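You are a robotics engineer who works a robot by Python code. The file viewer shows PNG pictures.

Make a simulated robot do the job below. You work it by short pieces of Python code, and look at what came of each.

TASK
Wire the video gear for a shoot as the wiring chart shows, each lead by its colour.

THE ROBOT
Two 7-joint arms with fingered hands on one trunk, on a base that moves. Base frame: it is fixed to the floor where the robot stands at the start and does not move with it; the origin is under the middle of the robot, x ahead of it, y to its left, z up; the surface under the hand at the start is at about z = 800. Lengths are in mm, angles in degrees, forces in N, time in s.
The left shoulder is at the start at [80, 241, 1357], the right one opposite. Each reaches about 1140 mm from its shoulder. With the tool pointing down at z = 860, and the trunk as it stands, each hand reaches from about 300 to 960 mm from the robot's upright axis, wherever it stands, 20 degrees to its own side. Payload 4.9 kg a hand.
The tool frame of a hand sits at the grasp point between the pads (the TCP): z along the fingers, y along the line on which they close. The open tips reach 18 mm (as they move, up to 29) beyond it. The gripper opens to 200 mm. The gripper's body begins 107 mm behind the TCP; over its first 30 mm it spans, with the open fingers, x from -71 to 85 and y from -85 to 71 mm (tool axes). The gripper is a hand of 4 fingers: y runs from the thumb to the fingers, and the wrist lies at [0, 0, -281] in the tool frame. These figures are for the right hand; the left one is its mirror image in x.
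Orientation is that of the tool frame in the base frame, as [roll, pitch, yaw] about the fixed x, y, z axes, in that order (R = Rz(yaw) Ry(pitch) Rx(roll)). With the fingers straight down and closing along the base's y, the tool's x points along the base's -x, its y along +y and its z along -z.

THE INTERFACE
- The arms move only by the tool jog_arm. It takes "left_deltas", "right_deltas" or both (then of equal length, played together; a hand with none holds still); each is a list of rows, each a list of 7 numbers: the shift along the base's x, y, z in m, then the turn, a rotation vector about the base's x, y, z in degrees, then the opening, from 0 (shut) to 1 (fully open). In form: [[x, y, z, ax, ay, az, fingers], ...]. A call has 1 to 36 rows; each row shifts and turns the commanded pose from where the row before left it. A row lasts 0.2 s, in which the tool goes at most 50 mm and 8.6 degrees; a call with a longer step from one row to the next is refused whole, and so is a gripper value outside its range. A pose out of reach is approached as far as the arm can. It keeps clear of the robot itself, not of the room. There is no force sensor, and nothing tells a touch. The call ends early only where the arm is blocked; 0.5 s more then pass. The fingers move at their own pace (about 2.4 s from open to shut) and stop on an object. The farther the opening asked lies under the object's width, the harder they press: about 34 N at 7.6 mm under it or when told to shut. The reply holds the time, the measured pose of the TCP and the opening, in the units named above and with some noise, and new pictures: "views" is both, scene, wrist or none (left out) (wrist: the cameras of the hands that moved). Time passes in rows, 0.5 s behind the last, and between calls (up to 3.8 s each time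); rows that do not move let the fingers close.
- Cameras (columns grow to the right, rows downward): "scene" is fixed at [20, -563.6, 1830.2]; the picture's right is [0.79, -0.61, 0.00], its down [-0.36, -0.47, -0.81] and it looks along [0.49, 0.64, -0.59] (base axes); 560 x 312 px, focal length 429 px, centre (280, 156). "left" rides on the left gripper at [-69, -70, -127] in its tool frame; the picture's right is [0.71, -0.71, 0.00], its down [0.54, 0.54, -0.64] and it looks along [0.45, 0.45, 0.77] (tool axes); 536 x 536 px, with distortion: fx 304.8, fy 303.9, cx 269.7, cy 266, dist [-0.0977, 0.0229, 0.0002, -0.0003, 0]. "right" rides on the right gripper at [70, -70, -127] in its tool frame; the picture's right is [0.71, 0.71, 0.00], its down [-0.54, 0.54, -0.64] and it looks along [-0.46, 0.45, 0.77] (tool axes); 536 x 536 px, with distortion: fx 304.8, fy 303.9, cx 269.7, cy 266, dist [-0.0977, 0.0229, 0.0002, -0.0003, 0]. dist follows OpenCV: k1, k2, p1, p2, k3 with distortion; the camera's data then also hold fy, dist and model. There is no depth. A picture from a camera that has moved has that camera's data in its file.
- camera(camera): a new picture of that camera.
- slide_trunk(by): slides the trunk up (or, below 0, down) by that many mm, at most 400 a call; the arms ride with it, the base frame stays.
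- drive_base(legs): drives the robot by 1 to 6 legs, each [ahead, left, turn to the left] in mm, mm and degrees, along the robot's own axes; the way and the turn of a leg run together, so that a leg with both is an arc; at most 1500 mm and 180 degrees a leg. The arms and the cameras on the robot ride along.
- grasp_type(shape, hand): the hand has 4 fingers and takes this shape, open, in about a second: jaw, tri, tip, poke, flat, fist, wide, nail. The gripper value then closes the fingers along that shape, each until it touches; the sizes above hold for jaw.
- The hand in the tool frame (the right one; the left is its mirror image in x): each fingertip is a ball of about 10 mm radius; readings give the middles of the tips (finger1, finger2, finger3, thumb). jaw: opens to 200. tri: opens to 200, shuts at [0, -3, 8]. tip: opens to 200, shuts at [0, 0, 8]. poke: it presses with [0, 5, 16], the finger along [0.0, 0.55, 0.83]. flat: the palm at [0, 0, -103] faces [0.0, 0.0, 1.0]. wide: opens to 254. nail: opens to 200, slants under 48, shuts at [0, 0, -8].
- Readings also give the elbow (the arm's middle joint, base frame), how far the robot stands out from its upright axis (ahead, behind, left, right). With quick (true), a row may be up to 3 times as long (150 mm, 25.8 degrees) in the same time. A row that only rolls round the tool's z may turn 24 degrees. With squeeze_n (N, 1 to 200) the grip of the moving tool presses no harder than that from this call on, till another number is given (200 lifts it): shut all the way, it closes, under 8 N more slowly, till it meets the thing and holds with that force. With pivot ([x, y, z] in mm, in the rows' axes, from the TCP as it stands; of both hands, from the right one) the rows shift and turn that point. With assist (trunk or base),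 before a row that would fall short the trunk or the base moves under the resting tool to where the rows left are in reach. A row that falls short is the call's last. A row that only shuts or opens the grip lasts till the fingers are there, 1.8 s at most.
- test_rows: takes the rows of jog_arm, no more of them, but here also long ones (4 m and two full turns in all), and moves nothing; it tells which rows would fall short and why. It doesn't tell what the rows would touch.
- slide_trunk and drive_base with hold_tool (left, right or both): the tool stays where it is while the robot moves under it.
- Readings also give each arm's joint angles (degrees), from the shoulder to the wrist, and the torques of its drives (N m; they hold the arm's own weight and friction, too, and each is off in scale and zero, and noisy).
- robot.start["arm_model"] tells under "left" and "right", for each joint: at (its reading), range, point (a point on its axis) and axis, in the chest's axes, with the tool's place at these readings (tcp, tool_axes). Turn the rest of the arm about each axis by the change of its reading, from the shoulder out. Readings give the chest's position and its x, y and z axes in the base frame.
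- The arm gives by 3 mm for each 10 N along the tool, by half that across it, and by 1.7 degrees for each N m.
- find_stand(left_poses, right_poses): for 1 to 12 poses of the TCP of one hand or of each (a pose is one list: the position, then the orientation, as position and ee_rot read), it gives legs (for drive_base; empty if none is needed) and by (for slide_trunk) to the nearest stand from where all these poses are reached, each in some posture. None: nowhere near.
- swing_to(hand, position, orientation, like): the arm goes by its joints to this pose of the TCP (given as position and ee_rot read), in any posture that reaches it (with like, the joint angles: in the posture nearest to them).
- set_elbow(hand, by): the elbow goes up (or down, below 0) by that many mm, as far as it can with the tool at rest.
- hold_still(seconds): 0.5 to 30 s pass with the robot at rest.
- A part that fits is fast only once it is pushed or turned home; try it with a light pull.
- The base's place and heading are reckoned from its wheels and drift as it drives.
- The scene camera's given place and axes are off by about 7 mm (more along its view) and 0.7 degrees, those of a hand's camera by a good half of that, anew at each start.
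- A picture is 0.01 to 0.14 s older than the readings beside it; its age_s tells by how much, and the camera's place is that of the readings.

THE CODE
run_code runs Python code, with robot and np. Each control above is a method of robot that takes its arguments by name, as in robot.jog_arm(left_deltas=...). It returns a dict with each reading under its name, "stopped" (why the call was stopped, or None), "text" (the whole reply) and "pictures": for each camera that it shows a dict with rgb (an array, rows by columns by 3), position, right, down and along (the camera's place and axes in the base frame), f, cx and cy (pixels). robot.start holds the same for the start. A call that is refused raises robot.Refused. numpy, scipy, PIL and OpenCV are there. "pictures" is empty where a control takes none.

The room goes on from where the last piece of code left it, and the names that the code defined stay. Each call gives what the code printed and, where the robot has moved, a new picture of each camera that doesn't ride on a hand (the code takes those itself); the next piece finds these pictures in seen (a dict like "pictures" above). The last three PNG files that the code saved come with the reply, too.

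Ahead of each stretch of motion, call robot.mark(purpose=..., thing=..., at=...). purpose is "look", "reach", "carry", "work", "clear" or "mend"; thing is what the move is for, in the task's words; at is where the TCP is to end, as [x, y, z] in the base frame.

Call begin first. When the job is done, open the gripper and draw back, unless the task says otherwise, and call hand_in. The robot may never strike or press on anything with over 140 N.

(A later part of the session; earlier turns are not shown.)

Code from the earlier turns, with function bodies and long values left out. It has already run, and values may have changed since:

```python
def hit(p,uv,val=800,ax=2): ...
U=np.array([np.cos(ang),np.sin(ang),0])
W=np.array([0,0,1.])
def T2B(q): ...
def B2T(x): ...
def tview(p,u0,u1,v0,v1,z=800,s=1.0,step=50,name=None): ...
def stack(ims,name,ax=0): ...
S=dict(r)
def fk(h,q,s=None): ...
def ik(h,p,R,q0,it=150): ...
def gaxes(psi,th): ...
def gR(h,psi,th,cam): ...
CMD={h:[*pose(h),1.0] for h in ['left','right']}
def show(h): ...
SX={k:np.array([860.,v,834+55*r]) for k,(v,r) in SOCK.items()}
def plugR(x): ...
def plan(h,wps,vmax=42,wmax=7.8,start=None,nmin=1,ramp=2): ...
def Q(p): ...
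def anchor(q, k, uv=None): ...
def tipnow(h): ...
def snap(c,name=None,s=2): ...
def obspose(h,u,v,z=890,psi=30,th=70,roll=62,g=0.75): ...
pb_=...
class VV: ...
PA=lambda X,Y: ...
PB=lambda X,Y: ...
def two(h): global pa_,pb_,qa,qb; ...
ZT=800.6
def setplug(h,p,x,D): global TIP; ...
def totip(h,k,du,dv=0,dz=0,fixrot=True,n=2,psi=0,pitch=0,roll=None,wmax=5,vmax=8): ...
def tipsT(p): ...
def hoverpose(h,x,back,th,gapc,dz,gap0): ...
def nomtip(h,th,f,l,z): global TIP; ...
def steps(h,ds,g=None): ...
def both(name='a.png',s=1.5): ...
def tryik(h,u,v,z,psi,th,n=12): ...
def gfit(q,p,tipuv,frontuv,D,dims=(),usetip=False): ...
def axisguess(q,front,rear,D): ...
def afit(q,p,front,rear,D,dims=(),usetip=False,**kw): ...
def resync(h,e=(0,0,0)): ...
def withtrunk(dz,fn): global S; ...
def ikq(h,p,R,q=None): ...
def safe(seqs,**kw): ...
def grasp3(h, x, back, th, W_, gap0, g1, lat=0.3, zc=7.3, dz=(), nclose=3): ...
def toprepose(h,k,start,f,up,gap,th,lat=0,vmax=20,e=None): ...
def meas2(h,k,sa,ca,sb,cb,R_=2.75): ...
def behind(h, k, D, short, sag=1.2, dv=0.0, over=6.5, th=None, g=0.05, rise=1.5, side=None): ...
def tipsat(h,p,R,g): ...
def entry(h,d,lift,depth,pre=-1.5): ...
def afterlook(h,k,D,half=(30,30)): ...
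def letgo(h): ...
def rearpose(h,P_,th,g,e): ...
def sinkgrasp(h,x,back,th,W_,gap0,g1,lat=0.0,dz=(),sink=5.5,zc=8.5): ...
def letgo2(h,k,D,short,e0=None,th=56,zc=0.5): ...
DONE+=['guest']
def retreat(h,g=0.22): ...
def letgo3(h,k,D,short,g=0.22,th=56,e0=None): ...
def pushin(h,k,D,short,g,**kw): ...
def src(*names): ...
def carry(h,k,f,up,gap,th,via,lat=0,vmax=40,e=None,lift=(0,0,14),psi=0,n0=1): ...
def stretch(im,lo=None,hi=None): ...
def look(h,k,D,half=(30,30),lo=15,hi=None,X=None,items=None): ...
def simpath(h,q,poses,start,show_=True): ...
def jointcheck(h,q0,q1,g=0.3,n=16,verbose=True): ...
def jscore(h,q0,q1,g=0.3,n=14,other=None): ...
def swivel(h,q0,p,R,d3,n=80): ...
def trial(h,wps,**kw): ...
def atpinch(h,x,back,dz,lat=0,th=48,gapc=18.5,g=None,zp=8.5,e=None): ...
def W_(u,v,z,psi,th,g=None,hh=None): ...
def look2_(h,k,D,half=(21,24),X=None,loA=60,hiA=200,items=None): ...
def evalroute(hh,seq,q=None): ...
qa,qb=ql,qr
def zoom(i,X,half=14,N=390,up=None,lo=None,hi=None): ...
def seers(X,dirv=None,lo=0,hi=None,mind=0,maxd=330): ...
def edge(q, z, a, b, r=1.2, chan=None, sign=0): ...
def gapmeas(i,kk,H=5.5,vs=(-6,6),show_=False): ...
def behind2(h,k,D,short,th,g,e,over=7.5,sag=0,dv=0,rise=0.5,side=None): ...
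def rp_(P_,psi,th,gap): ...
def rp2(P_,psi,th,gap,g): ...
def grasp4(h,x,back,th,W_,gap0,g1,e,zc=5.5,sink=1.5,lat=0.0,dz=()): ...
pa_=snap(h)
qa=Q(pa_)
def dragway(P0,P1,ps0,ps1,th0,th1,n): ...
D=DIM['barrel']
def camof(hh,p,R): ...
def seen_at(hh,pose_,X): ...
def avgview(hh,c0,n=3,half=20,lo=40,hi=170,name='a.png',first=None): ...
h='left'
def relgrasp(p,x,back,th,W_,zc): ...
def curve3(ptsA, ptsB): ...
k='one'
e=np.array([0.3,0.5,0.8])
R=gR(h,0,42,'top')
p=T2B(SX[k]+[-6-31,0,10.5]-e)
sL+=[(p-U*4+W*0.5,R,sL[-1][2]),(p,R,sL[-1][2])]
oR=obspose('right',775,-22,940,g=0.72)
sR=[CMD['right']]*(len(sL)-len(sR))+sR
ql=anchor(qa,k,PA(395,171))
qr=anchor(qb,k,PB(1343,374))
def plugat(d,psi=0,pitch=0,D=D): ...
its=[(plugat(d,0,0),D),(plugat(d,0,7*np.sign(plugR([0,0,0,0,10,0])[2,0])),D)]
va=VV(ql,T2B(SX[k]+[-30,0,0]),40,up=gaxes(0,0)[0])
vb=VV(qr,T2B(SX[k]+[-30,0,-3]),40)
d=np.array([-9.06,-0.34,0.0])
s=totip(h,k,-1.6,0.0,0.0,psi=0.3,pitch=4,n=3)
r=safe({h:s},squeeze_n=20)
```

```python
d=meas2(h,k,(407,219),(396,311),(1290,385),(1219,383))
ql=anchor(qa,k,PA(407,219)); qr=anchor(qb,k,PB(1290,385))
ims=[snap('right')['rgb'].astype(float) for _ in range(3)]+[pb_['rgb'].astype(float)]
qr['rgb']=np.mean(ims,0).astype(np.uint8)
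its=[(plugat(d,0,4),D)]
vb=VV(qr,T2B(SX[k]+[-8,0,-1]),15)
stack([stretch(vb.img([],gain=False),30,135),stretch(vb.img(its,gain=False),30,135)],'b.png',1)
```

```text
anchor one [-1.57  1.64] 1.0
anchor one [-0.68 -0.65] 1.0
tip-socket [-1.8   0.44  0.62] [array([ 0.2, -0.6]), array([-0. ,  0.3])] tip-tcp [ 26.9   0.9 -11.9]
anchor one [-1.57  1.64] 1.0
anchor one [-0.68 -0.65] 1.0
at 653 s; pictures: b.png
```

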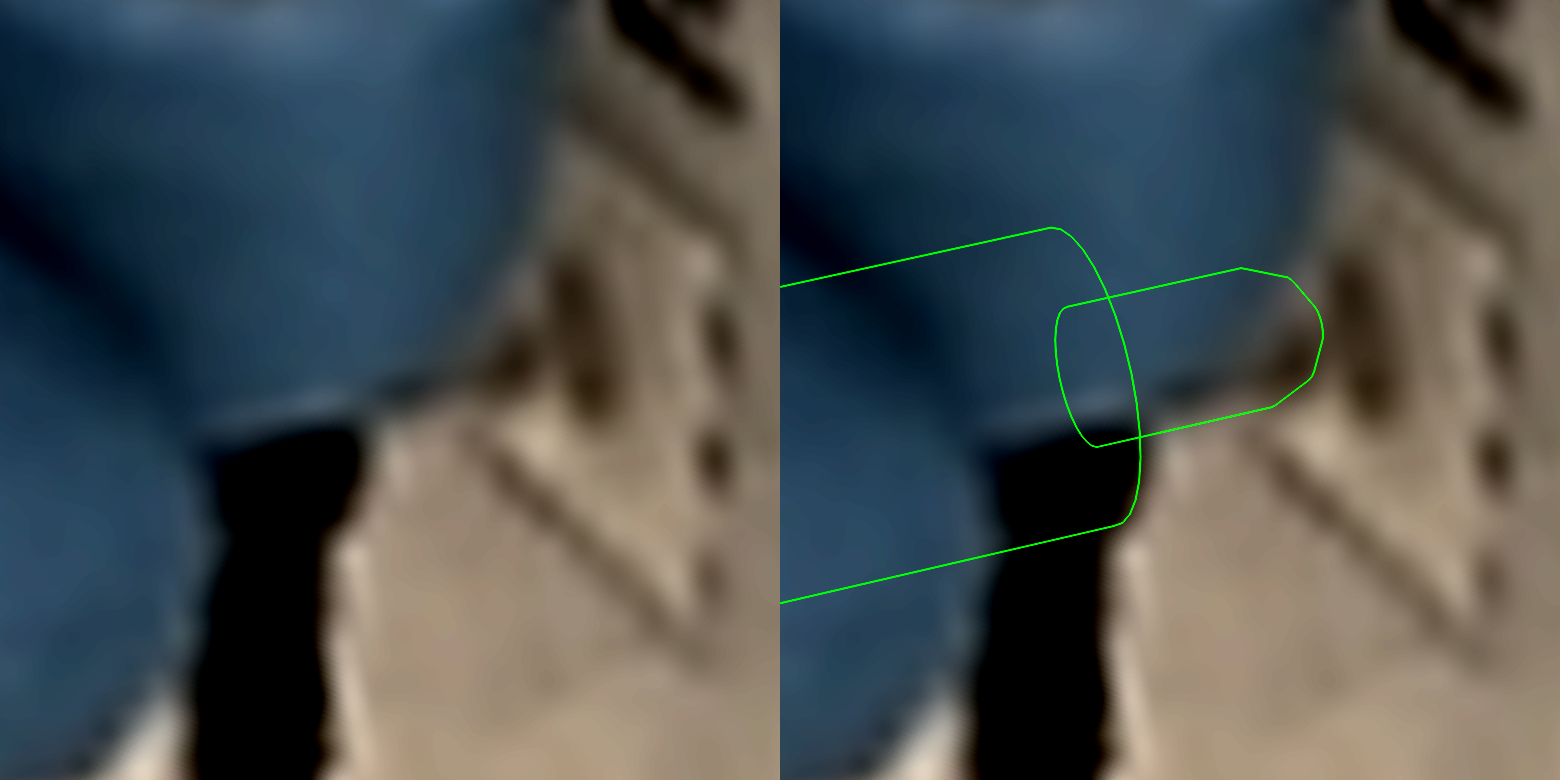

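```python
s=steps(h,[(0.8,-0.6,-0.8),(2.6,-0.6,-0.8),(4.4,-0.5,-0.6),(6.0,-0.4,-0.2)])
r=safe({h:s},squeeze_n=20); show(h)
it=[(plugat(np.array([4.2,0,0]),0,3),D)]
look(h,k,D,half=(34,30),X=T2B(SX[k]+[-20,0,0]),items=it)
```

```text
4 rows {'dev': (-0.1, ('left', 'hub', 'tip', 3))}
left T [831.6 139.7 907.1] err [-0.9 -0.  -0.1] rerr [0.27 0.3  0.06] gap 19.5 q [38.8, 31.0, -48.3, 109.6, 10.0, -95.0, 160.3] elbowT [358. 321. 912.] t 655.7 stop None
left T [831.6 139.7 907.1] err [-0.9 -0.  -0.1] rerr [0.27 0.3  0.06] gap 19.5 q [38.8, 31.0, -48.3, 109.6, 10.0, -95.0, 160.3] elbowT [358. 321. 912.] t 655.7 stop None
[[-8.9, -0.6, 1.6], [-2.6, 12.6, 3.7], [11.9, -2.7, 3.8], [-0.5, -11.3, 3.4]]
[[838.1, 145.4, 909.8], [828.4, 150.5, 899.9], [828.5, 129.4, 900.1], [840.2, 131.9, 909.3]]
at 656 s; pictures: scene, b.png
```

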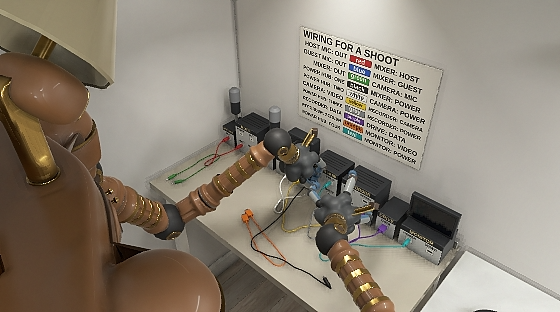

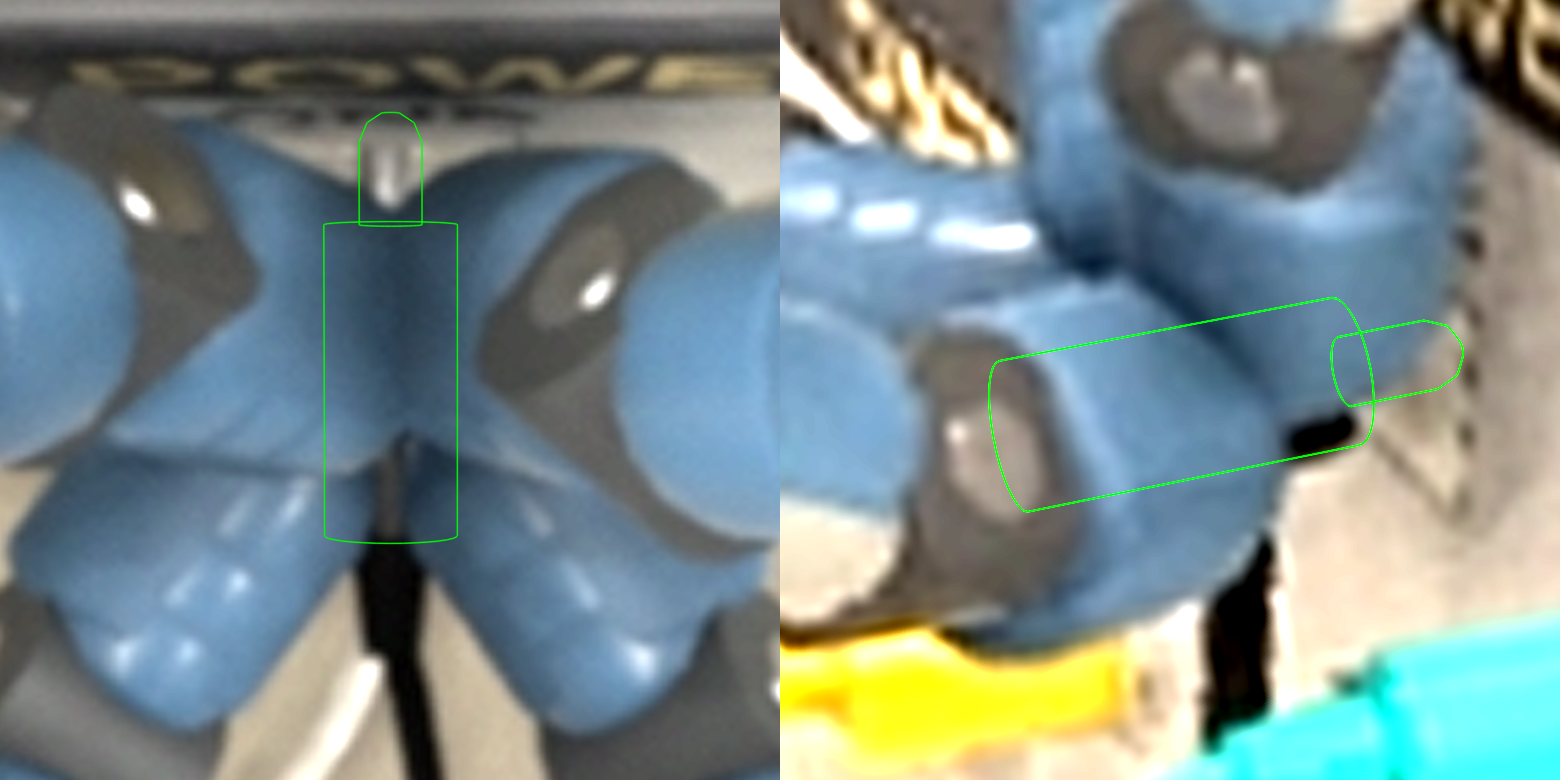

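```python
s=steps(h,[(1.3,0,1.0),(2.8,0.1,1.9),(4.6,0.3,2.4)])
r=safe({h:s},squeeze_n=20); show(h)
it=[(np.r_[SX[k]+[-4,0,0],0,0,0],D)]
look(h,k,D,half=(34,30),X=T2B(SX[k]+[-20,0,0]),items=it)
```

```text
3 rows {'dev': (-4.7, ('left', 'hub', 'tip', 2))}
left T [833.6 139.  909. ] err [-3.4 -1.  -0.6] rerr [0.25 0.43 0.1 ] gap 19.5 q [38.3, 31.6, -48.0, 109.1, 10.4, -95.2, 160.4] elbowT [361. 320. 916.] t 658.9 stop None
left T [833.6 139.  909. ] err [-3.4 -1.  -0.6] rerr [0.25 0.43 0.1 ] gap 19.5 q [38.3, 31.6, -48.0, 109.1, 10.4, -95.2, 160.4] elbowT [361. 320. 916.] t 658.9 stop None
[[-8.9, -0.6, 1.6], [-2.4, 13.1, 3.7], [11.9, -2.7, 3.8], [-0.4, -9.3, 4.4]]
[[840.1, 144.8, 911.7], [830.0, 150.1, 901.5], [830.5, 128.8, 902.1], [841.6, 132.6, 909.5]]
at 659 s; pictures: scene, b.png
```

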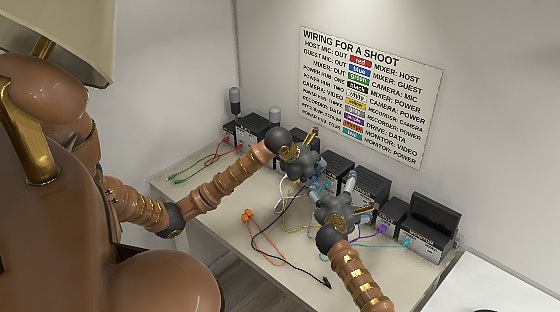

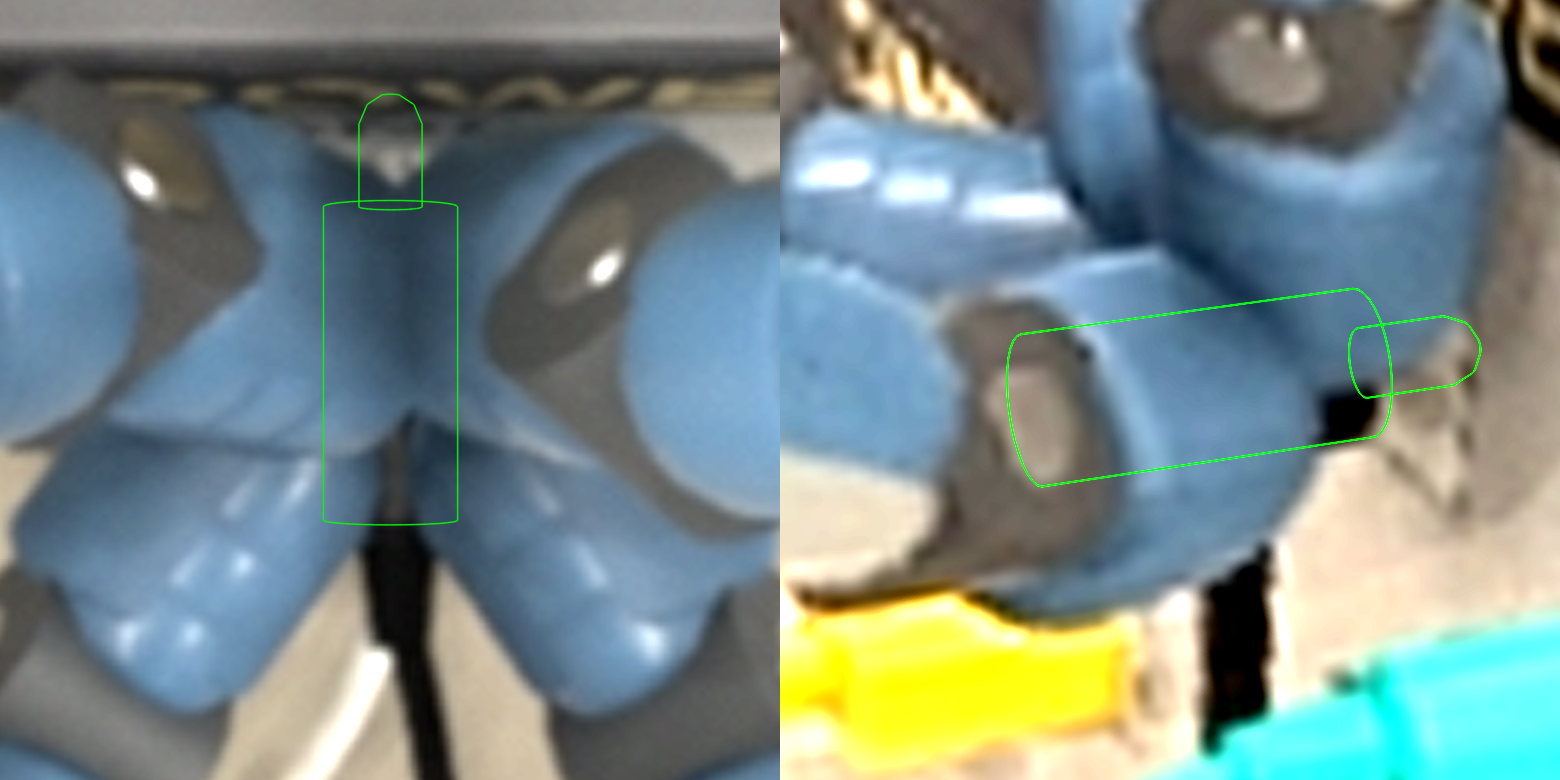

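```python
s=steps(h,[(1.5,0.4,0.6),(3.2,0.8,1.1)])
r=safe({h:s},squeeze_n=20); show(h)
look(h,k,D,half=(34,30),X=T2B(SX[k]+[-20,0,0]),items=it)
```

```text
2 rows {'dev': (-7.9, ('left', 'hub', 'tip', 1))}
left T [835.4 138.9 910.5] err [-4.8 -1.9 -0.2] rerr [0.15 0.63 0.14] gap 19.4 q [38.2, 31.8, -47.8, 108.8, 10.6, -95.1, 160.4] elbowT [360. 322. 918.] t 661.8 stop None
left T [835.4 138.9 910.5] err [-4.8 -1.9 -0.2] rerr [0.15 0.63 0.14] gap 19.4 q [38.2, 31.8, -47.8, 108.8, 10.6, -95.1, 160.4] elbowT [360. 322. 918.] t 661.8 stop None
[[-7.7, 0.7, 1.9], [-2.6, 14.0, 3.7], [13.1, -2.9, 4.3], [0.7, -9.8, 2.2]]
[[840.7, 144.8, 911.9], [831.4, 150.7, 902.7], [832.0, 127.7, 902.8], [841.8, 131.4, 912.5]]
at 662 s; pictures: scene, b.png
```

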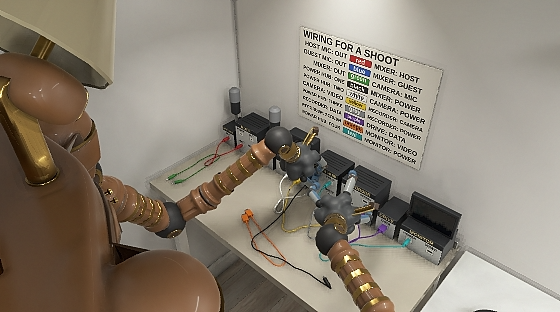

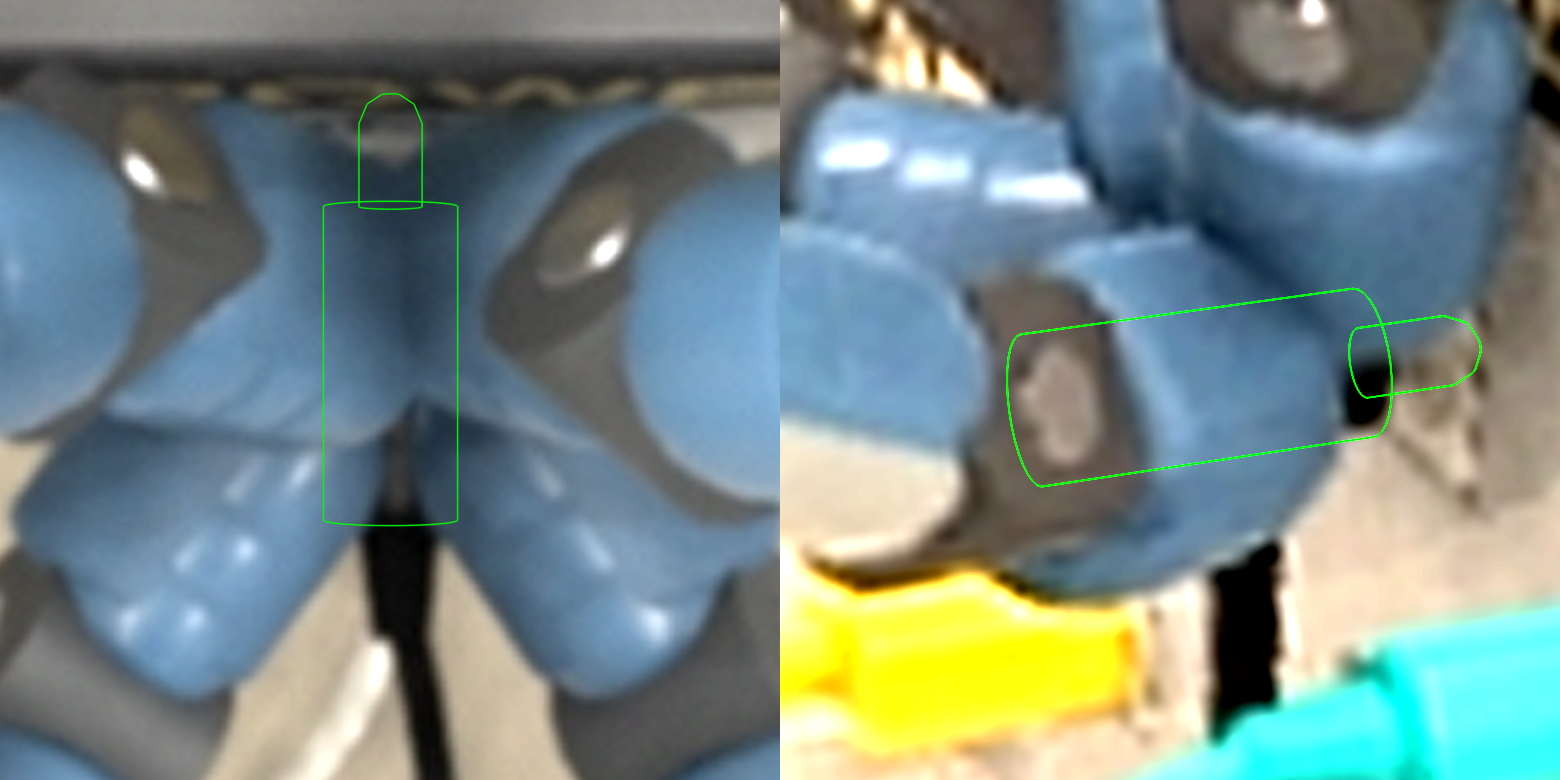

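```python
s=letgo2(h,k,D,3.8,e0=np.array([-0.3,0.2,1.2]),zc=1.0)
# split the first turn, so that no row turns too far
c=CMD[h]; th0=np.degrees(np.arccos(-c[1][2,2])); print(th0)
ut=SX[k][0]-3.8-D['L']; e0=np.array([-0.3,0.2,1.2])
s=s[:2]+[rearpose(h,[ut-1,SX[k][1],SX[k][2]+10],th0+6.5,0.11,e0),rearpose(h,[ut-8,SX[k][1],SX[k][2]+8],th0+13,0.11,e0)]+s[3:]
print([B2T(a[0]).round(1).tolist() for a in s])
r=safe({h:s},squeeze_n=2); show(h)
look(h,k,D,half=(34,34),X=T2B(SX[k]+[-22,0,0]),items=it)
```

```text
37.00190256452585
[[835.7, 139.2, 912.2], [833.2, 139.2, 915.2], [828.8, 139.5, 920.0], [820.0, 139.5, 918.5], [812.2, 139.5, 914.8], [811.2, 139.5, 911.8]]
6 rows {'dev': (-3.4, ('left', 'hub', 'tip', 0)), 'arms': (23.7, ('prox', 'tip', 2))}
left T [809.  139.7 912.4] err [-2.2  0.3  0.6] rerr [-0.01 -0.04  0.09] gap 22.9 q [45.9, 14.0, -52.6, 119.5, -6.9, -74.6, 154.9] elbowT [245. 276. 854.] t 666.2 stop None
left T [809.  139.7 912.4] err [-2.2  0.3  0.6] rerr [-0.01 -0.04  0.09] gap 22.9 q [45.9, 14.0, -52.6, 119.5, -6.9, -74.6, 154.9] elbowT [245. 276. 854.] t 666.2 stop None
[[-20.5, 0.9, 8.0], [-0.1, 20.4, 8.8], [20.0, 0.3, 8.1], [-0.5, -20.8, 7.4]]
[[823.3, 154.9, 919.4], [808.2, 154.2, 895.6], [807.7, 125.8, 896.0], [823.6, 125.4, 920.8]]
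at 666 s; pictures: scene, b.png
```

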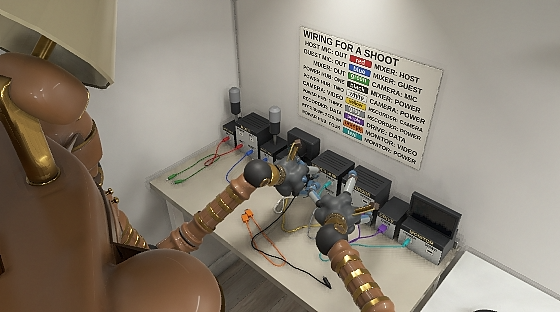

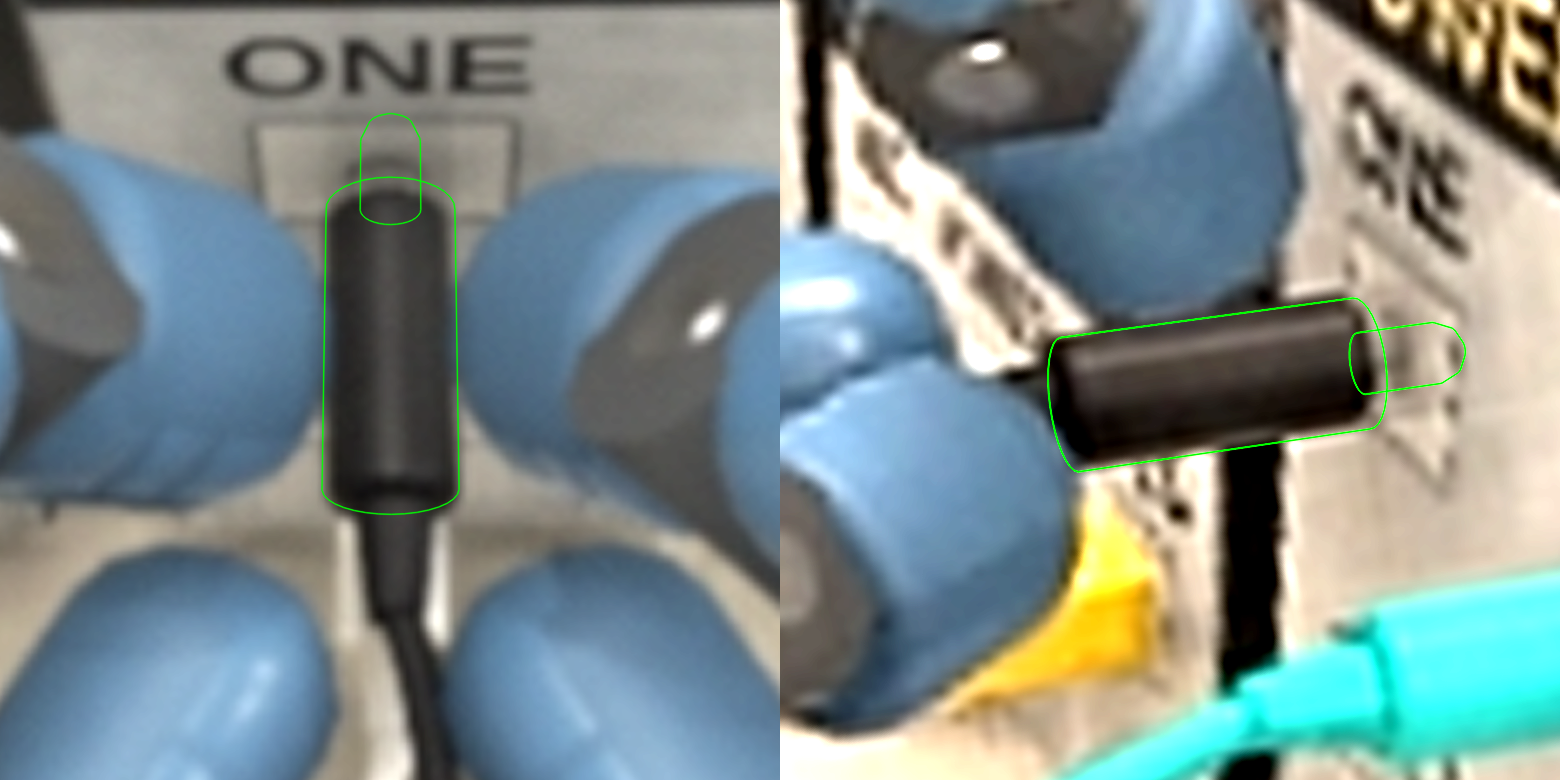

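```python
s=behind(h,k,D,3.8,sag=0.0,over=7,rise=1.6,g=0.025)
r=safe({h:s},squeeze_n=200); show(h)
look(h,k,D,half=(34,34),X=T2B(SX[k]+[-22,0,0]))
```

```text
6 rows {'dev': (5.4, ('left', 'hub', 'tip', 5))}
left T [819.7 139.4 909.2] err [-8.3 -1.7  1.2] rerr [ 0.01  0.41 -0.02] gap 8.2 q [46.2, 16.3, -53.8, 117.2, -5.8, -74.3, 156.6] elbowT [261. 286. 858.] t 667.9 stop None
left T [819.7 139.4 909.2] err [-8.3 -1.7  1.2] rerr [ 0.01  0.41 -0.02] gap 8.2 q [46.2, 16.3, -53.8, 117.2, -5.8, -74.3, 156.6] elbowT [261. 286. 858.] t 667.9 stop None
[[-6.1, 0.9, 3.7], [-2.3, 12.9, 7.4], [12.2, -3.1, 6.6], [0.1, -7.4, 5.0]]
[[824.8, 144.4, 910.1], [821.6, 150.2, 898.8], [821.5, 128.6, 900.2], [826.7, 134.1, 910.6]]
at 668 s; pictures: scene, b.png
```

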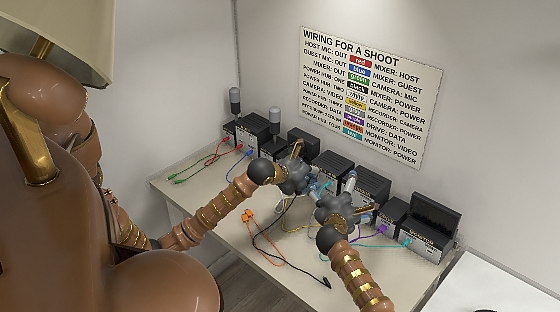

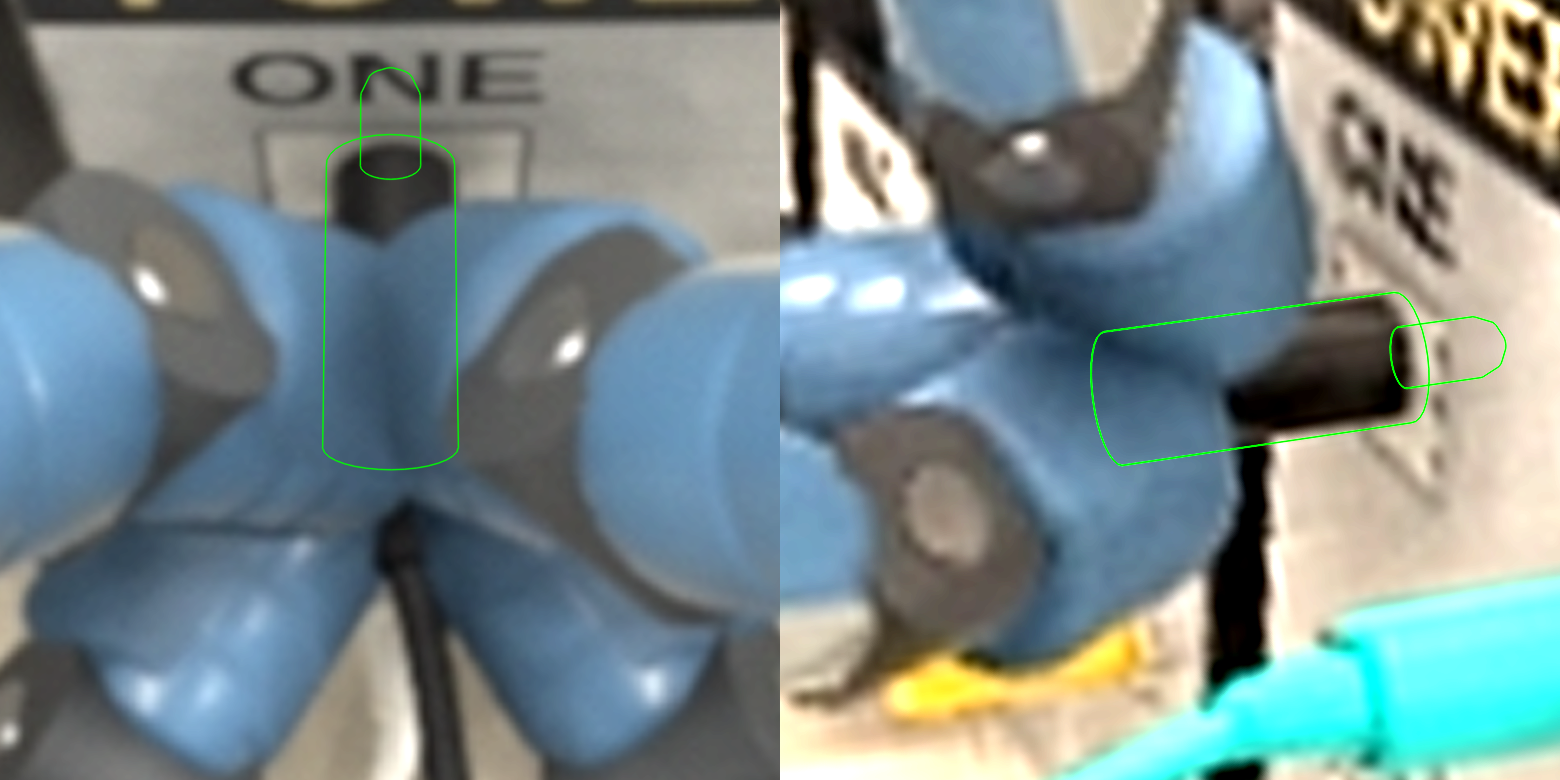

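```python
s=steps(h,[(-6,0,0)])+steps(h,[(-7.5,0,0.5),(-11,0,3),(-20,0,12),(-36,2,30)],g=0.18)
robot.mark(purpose='clear',thing='black plug in the power hub ONE socket',at=[float(a) for a in s[-1][0]])
r=safe({h:s},squeeze_n=2); show(h)
look(h,k,D,half=(34,34),X=T2B(SX[k]+[-22,0,0])); both()
sc=snap('scene'); qs_=Q(sc)
tview(qs_,480,900,-350,660,805,1.2,50,'c.png')
```

```text
5 rows {'dev': (6.8, ('left', 'hub', 'tip', 1))}
left T [791.  142.9 937. ] err [-1.1 -0.3 -1. ] rerr [ 0.17 -0.14  0.09] gap 37.7 q [46.7, 13.9, -53.2, 123.9, -6.6, -78.7, 154.2] elbowT [244. 275. 852.] t 669.5 stop None
left T [791.  142.9 937. ] err [-1.1 -0.3 -1. ] rerr [ 0.17 -0.14  0.09] gap 37.7 q [46.7, 13.9, -53.2, 123.9, -6.6, -78.7, 154.2] elbowT [244. 275. 852.] t 669.5 stop None
[[-27.6, -0.5, 8.6], [-0.2, 28.1, 7.9], [27.7, -0.2, 8.1], [-0.2, -27.6, 8.0]]
[[809.1, 162.0, 948.8], [786.5, 162.9, 916.3], [786.9, 123.2, 916.3], [808.6, 123.5, 948.8]]
at 670 s; pictures: scene, b.png, a.png, c.png
```

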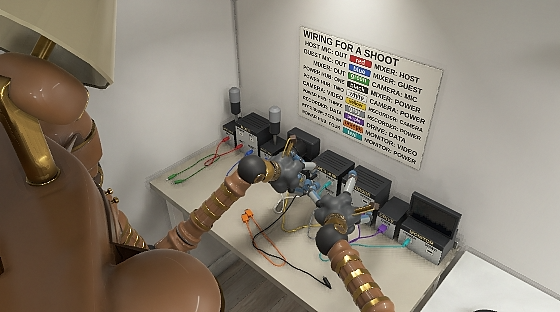

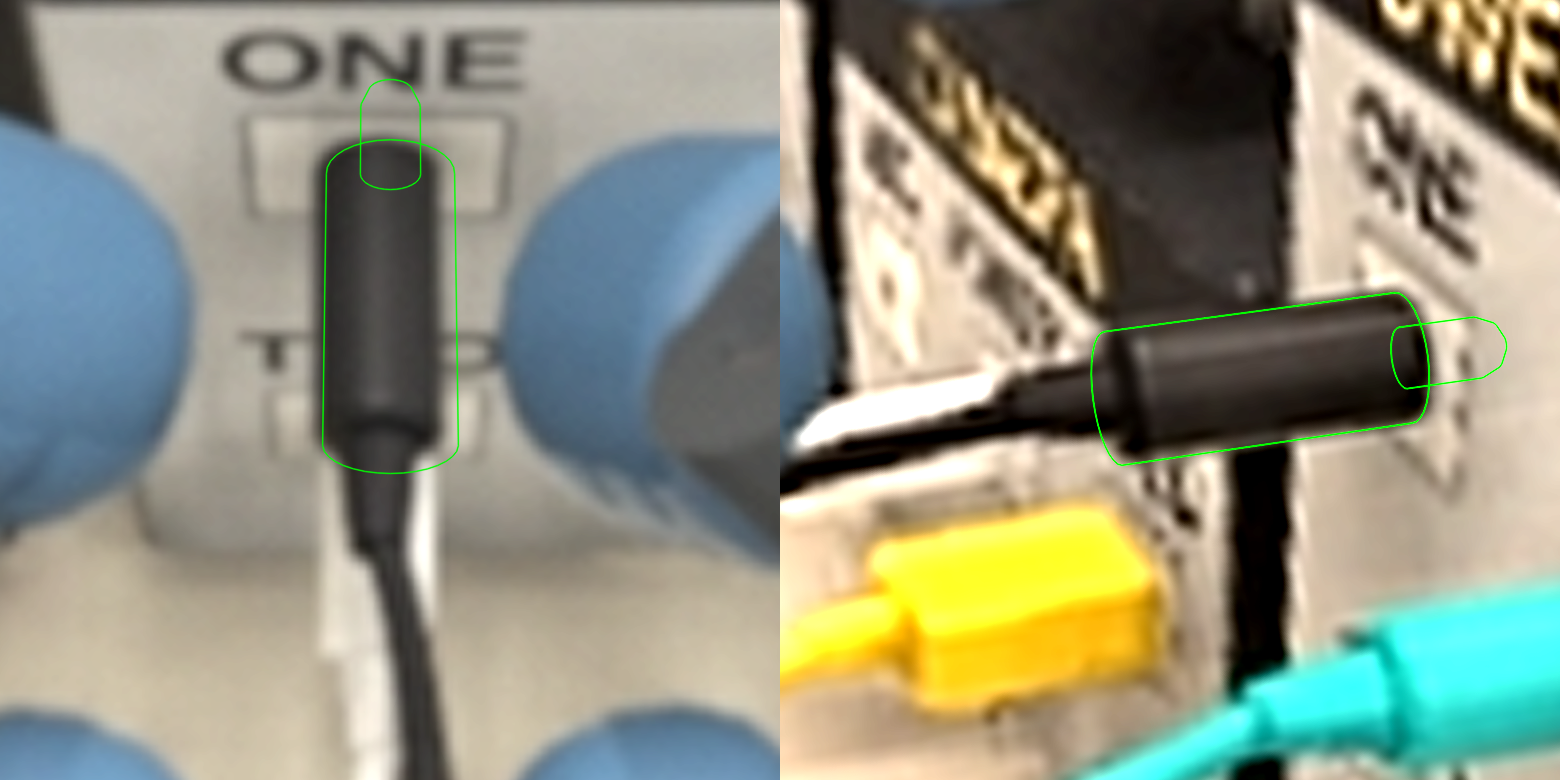

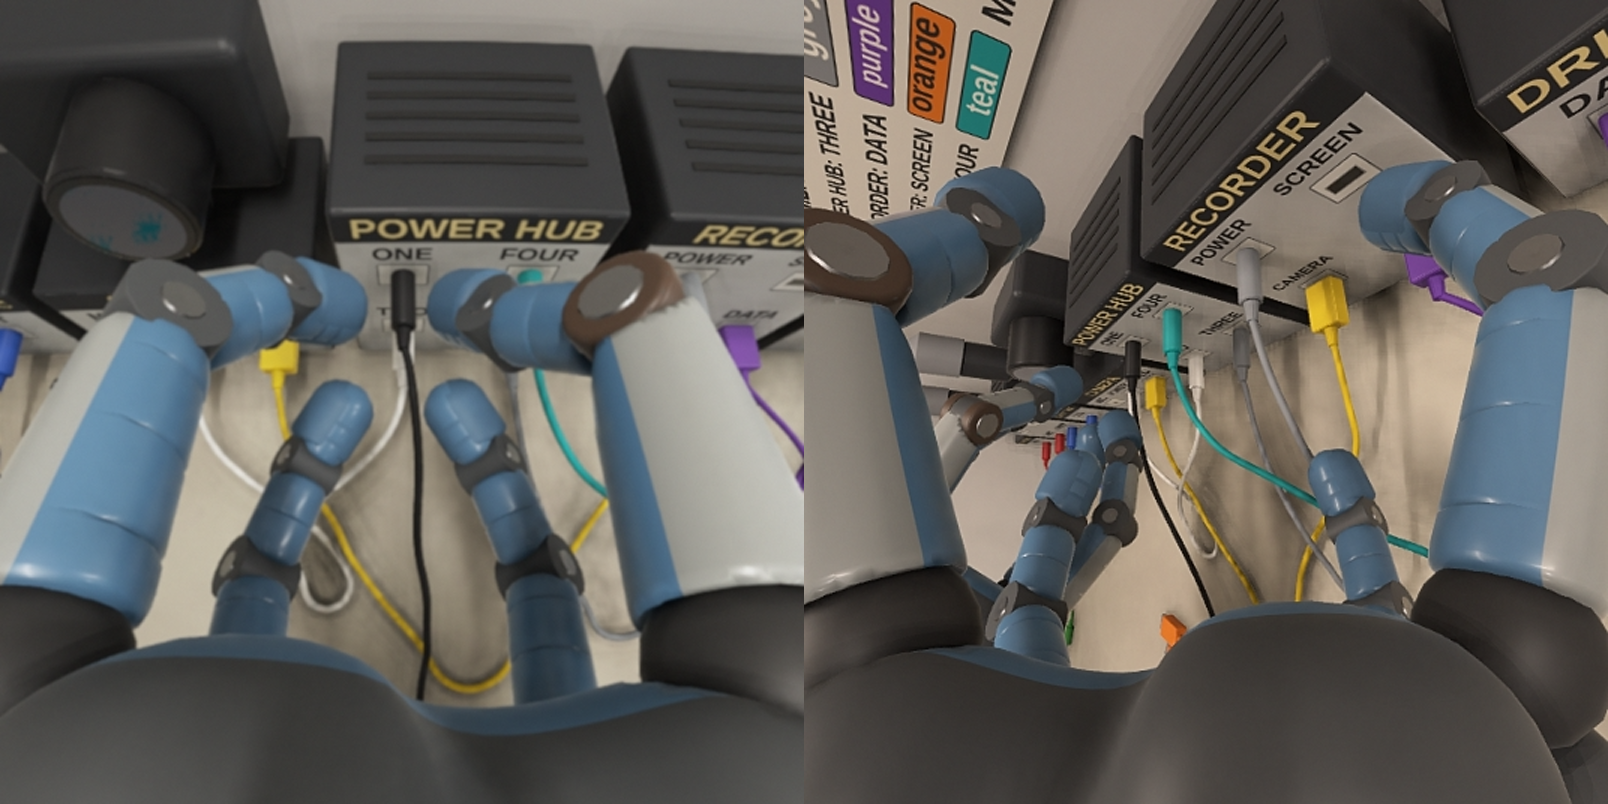

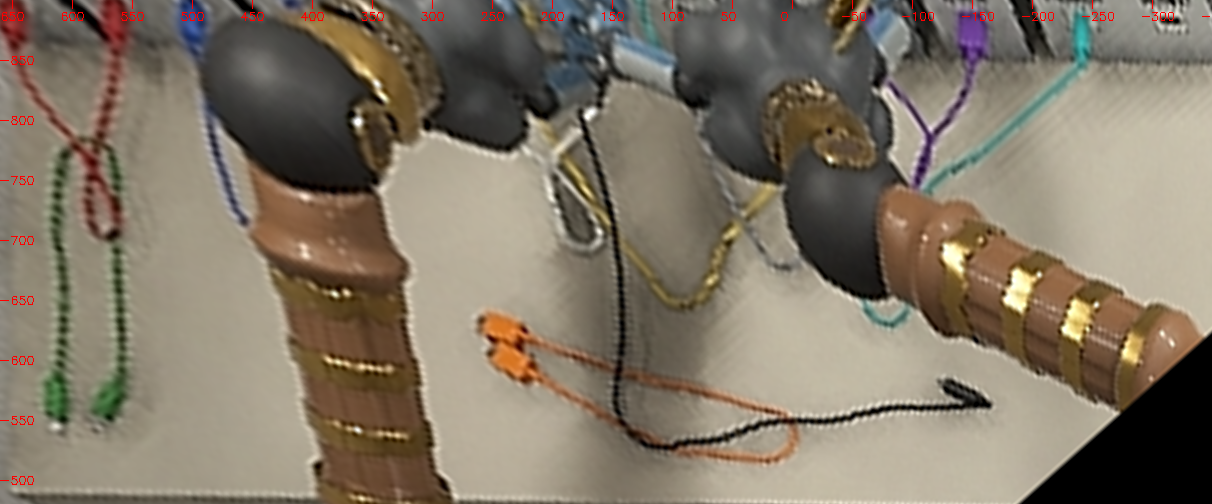

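```python
DONE.append('one')
def tippose(hh,P_,psi,th,g,side=1,e=(0,0,0)):
    # pose with the rear fingertip of that side (1 left, -1 right) at P_
    f,l,z,s_=gaxes(psi,th); a=(10+100*g)/2**.5
    return (T2B(np.array(P_,float)-e)-8*z+a*s_-side*a*l,gR(hh,psi,th,'top'),g)
tail=np.array([569,-148.])
hv=tippose(h,[tail[0]+0,tail[1]+36,ZT+42],-40,42,0.45)
sL=[CMD['left']]*2+plan(h,[W_(715,110,975,-12,50,0.45),W_(600,-70,930,-36,43,0.45),hv],vmax=40,wmax=7.5)
oR=obspose('right',745,-400,965,psi=30,th=66,roll=45,g=0.7)
sR=plan('right',[obspose('right',750,-150,985,psi=30,th=68,roll=56,g=0.7),oR],vmax=44)
r=evalroute(h,sL); print(r[:3],r[3][-1].round())
robot.mark(purpose='reach',thing='other black plug, for the mixer POWER socket',at=[float(a) for a in hv[0]])
r=safe({'right':sR,'left':sL},squeeze_n=20); show('right'); show('left')
two(h); both()
```

```text
(np.float64(0.1), -58, 10) [ 34.   7. -69. 129.   2. -90. 143.]
14 rows {}
right T [ 743.5 -400.3  966. ] err [-1.5 -0.3  1. ] rerr [-0.12 -0.19 -0.1 ] gap 140.5 q [67.5, 88.6, -115.0, 105.4, 8.9, -0.4, -107.5] elbowT [ 173. -680. 1254.] t 673.3 stop None
left T [ 560.2 -156.6  872.6] err [-1.8  0.3 -2. ] rerr [ 0.47 -0.16  0.25] gap 91.0 q [35.5, 5.9, -70.2, 130.2, 0.8, -90.4, 141.9] elbowT [192. 215. 839.] t 673.3 stop None
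right T [ 743.5 -400.3  966. ] err [-1.5 -0.3  1. ] rerr [-0.12 -0.19 -0.1 ] gap 140.5 q [67.5, 88.6, -115.0, 105.4, 8.9, -0.4, -107.5] elbowT [ 173. -680. 1254.] t 673.3 stop None
left T [ 560.2 -156.6  872.6] err [-1.8  0.3 -2. ] rerr [ 0.47 -0.16  0.25] gap 91.0 q [35.5, 5.9, -70.2, 130.2, 0.8, -90.4, 141.9] elbowT [192. 215. 839.] t 673.3 stop None
at 673 s; pictures: scene, a.png
```

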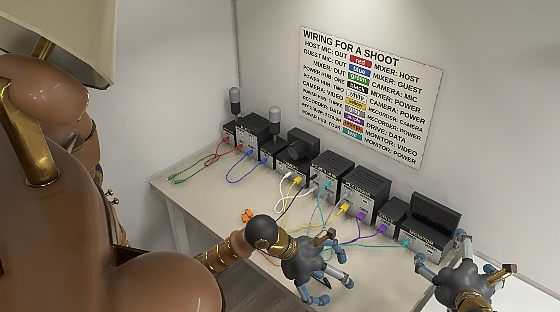

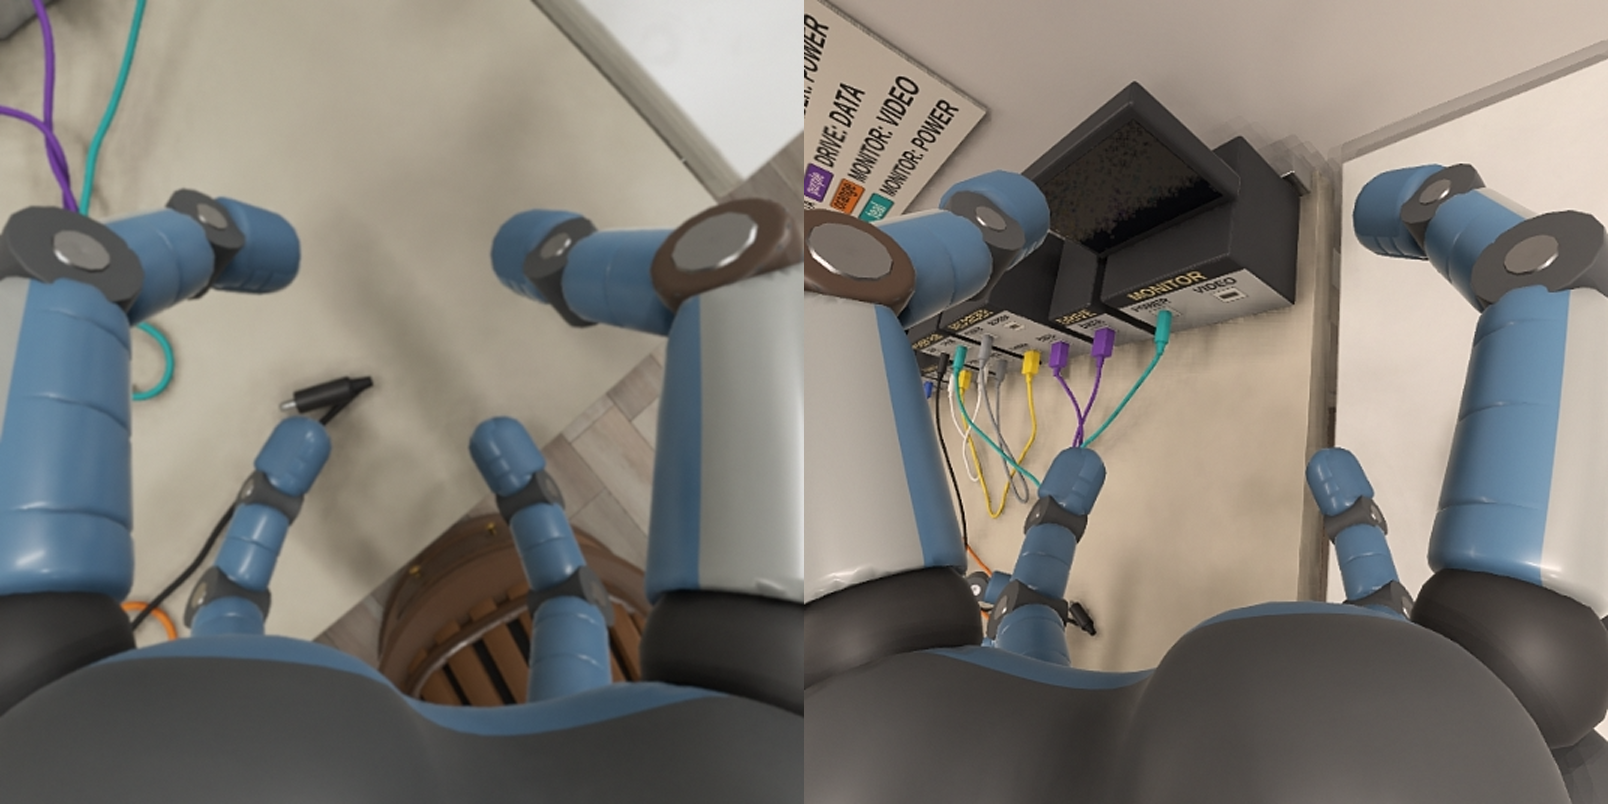

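```python
x,_=afit(qa,pa_,(297/1.5,402/1.5),(352/1.5,387/1.5),D)
for px in [(372,381),(345,402),(322,424),(240,500),(190,572),(135,622)]:
    print(px,B2T(hit(qa,np.array(px)/1.5,ZT+2.5)).round(1))
print(tipsT(pa_).round(1))
for ps in(-40,-20,-10,0,10,20):
    xx=np.array([600,-150,806.4,ps,0,0]); p,R,g=hoverpose(h,xx,23,42,11.7,0,17); q,e_=ik(h,p,R,S['left_joint angles']); print(ps,round(e_,1),q.round(),B2T(fk(h,q)[2][3]).round())
```

```text
[ 586.8 -113.8  806.4   66.3    0.     0. ] {} 0.3
(372, 381) [ 571.7 -148.5  803.1]
(345, 402) [ 572.2 -131.7  803.1]
(322, 424) [ 571.2 -116.1  803.1]
(240, 500) [568.5 -60.3 803.1]
(190, 572) [557.  -16.5 803.1]
(135, 622) [555.4  24.  803.1]
[[ 611.7 -149.3  891.9]
 [ 567.2 -112.2  841.9]
 [ 517.5 -171.   840.4]
 [ 562.2 -207.5  892.1]]
-40 0.2 [ 42.   0. -69. 124.   2. -83. 132.] [151. 198. 835.]
-20 0.3 [ 32.   5. -71. 123. -15. -87. 161.] [181. 206. 837.]
-10 0.1 [-10.   5. -32. 120. -24. -91. 170.] [179. 178. 839.]
0 0.0 [ 69. -33. -91. 116. -48. -72. 152.] [ 26. -10. 908.]
10 0.0 [ 72. -38. -93. 111. -59. -71. 162.] [ 24. -42. 930.]
20 60.0 [ -59.   19.   23.  110.  -41. -105.  168.] [199.  58. 872.]
at 673 s; pictures: none, as the robot has not moved
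```

```python
C=np.array([571.7,-148.5]); e=np.array([-0.8,0,0.3])
def pol(phi,r_,off,z):
    a=np.array([np.cos(np.radians(phi)),np.sin(np.radians(phi))]); n=np.array([-a[1],a[0]]); return np.r_[C+r_*a+off*n,ZT+z]
s=[tippose(h,pol(66,33,19,26),-40,42,0.45,e=e),tippose(h,pol(66,33,18,15),-40,42,0.45,e=e)]
for phi,z in[(58,14),(42,12.5),(24,11),(6,10.5),(-12,10.5),(-30,10.5),(-44,10.5),(-52,10.5)]:
    s.append(tippose(h,pol(phi,33,13.5,z),-40,42,0.45,e=e))
s.append(tippose(h,pol(-52,32,17,16),-41,42,0.45,e=e))
xg=np.r_[pol(-52,37.8,0,5.8),-48,0,0]
hv=hoverpose(h,xg,23,42,11.7,24,17)
s+=[(s[-1][0]*0.5+hv[0]*0.5+W*8,gR(h,-44,42,'top'),0.3),hv,hv]
robot.mark(purpose='work',thing='other black plug, turned on the table for the grip',at=[float(a) for a in hv[0]])
r=safe({h:s},squeeze_n=20); show(h)
two(h); both()
```

```text
14 rows {'table': (0.2, ('left', 'tip', 5))}
left T [ 582.4 -164.7  849.3] err [-1.5  1.2 -0.4] rerr [ 0.   -0.16  0.31] gap 36.4 q [39.4, 8.0, -70.4, 125.2, 10.2, -85.1, 133.9] elbowT [205. 229. 842.] t 676.6 stop None
left T [ 582.4 -164.7  849.3] err [-1.5  1.2 -0.4] rerr [ 0.   -0.16  0.31] gap 36.4 q [39.4, 8.0, -70.4, 125.2, 10.2, -85.1, 133.9] elbowT [205. 229. 842.] t 676.6 stop None
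at 677 s; pictures: scene, a.png
```

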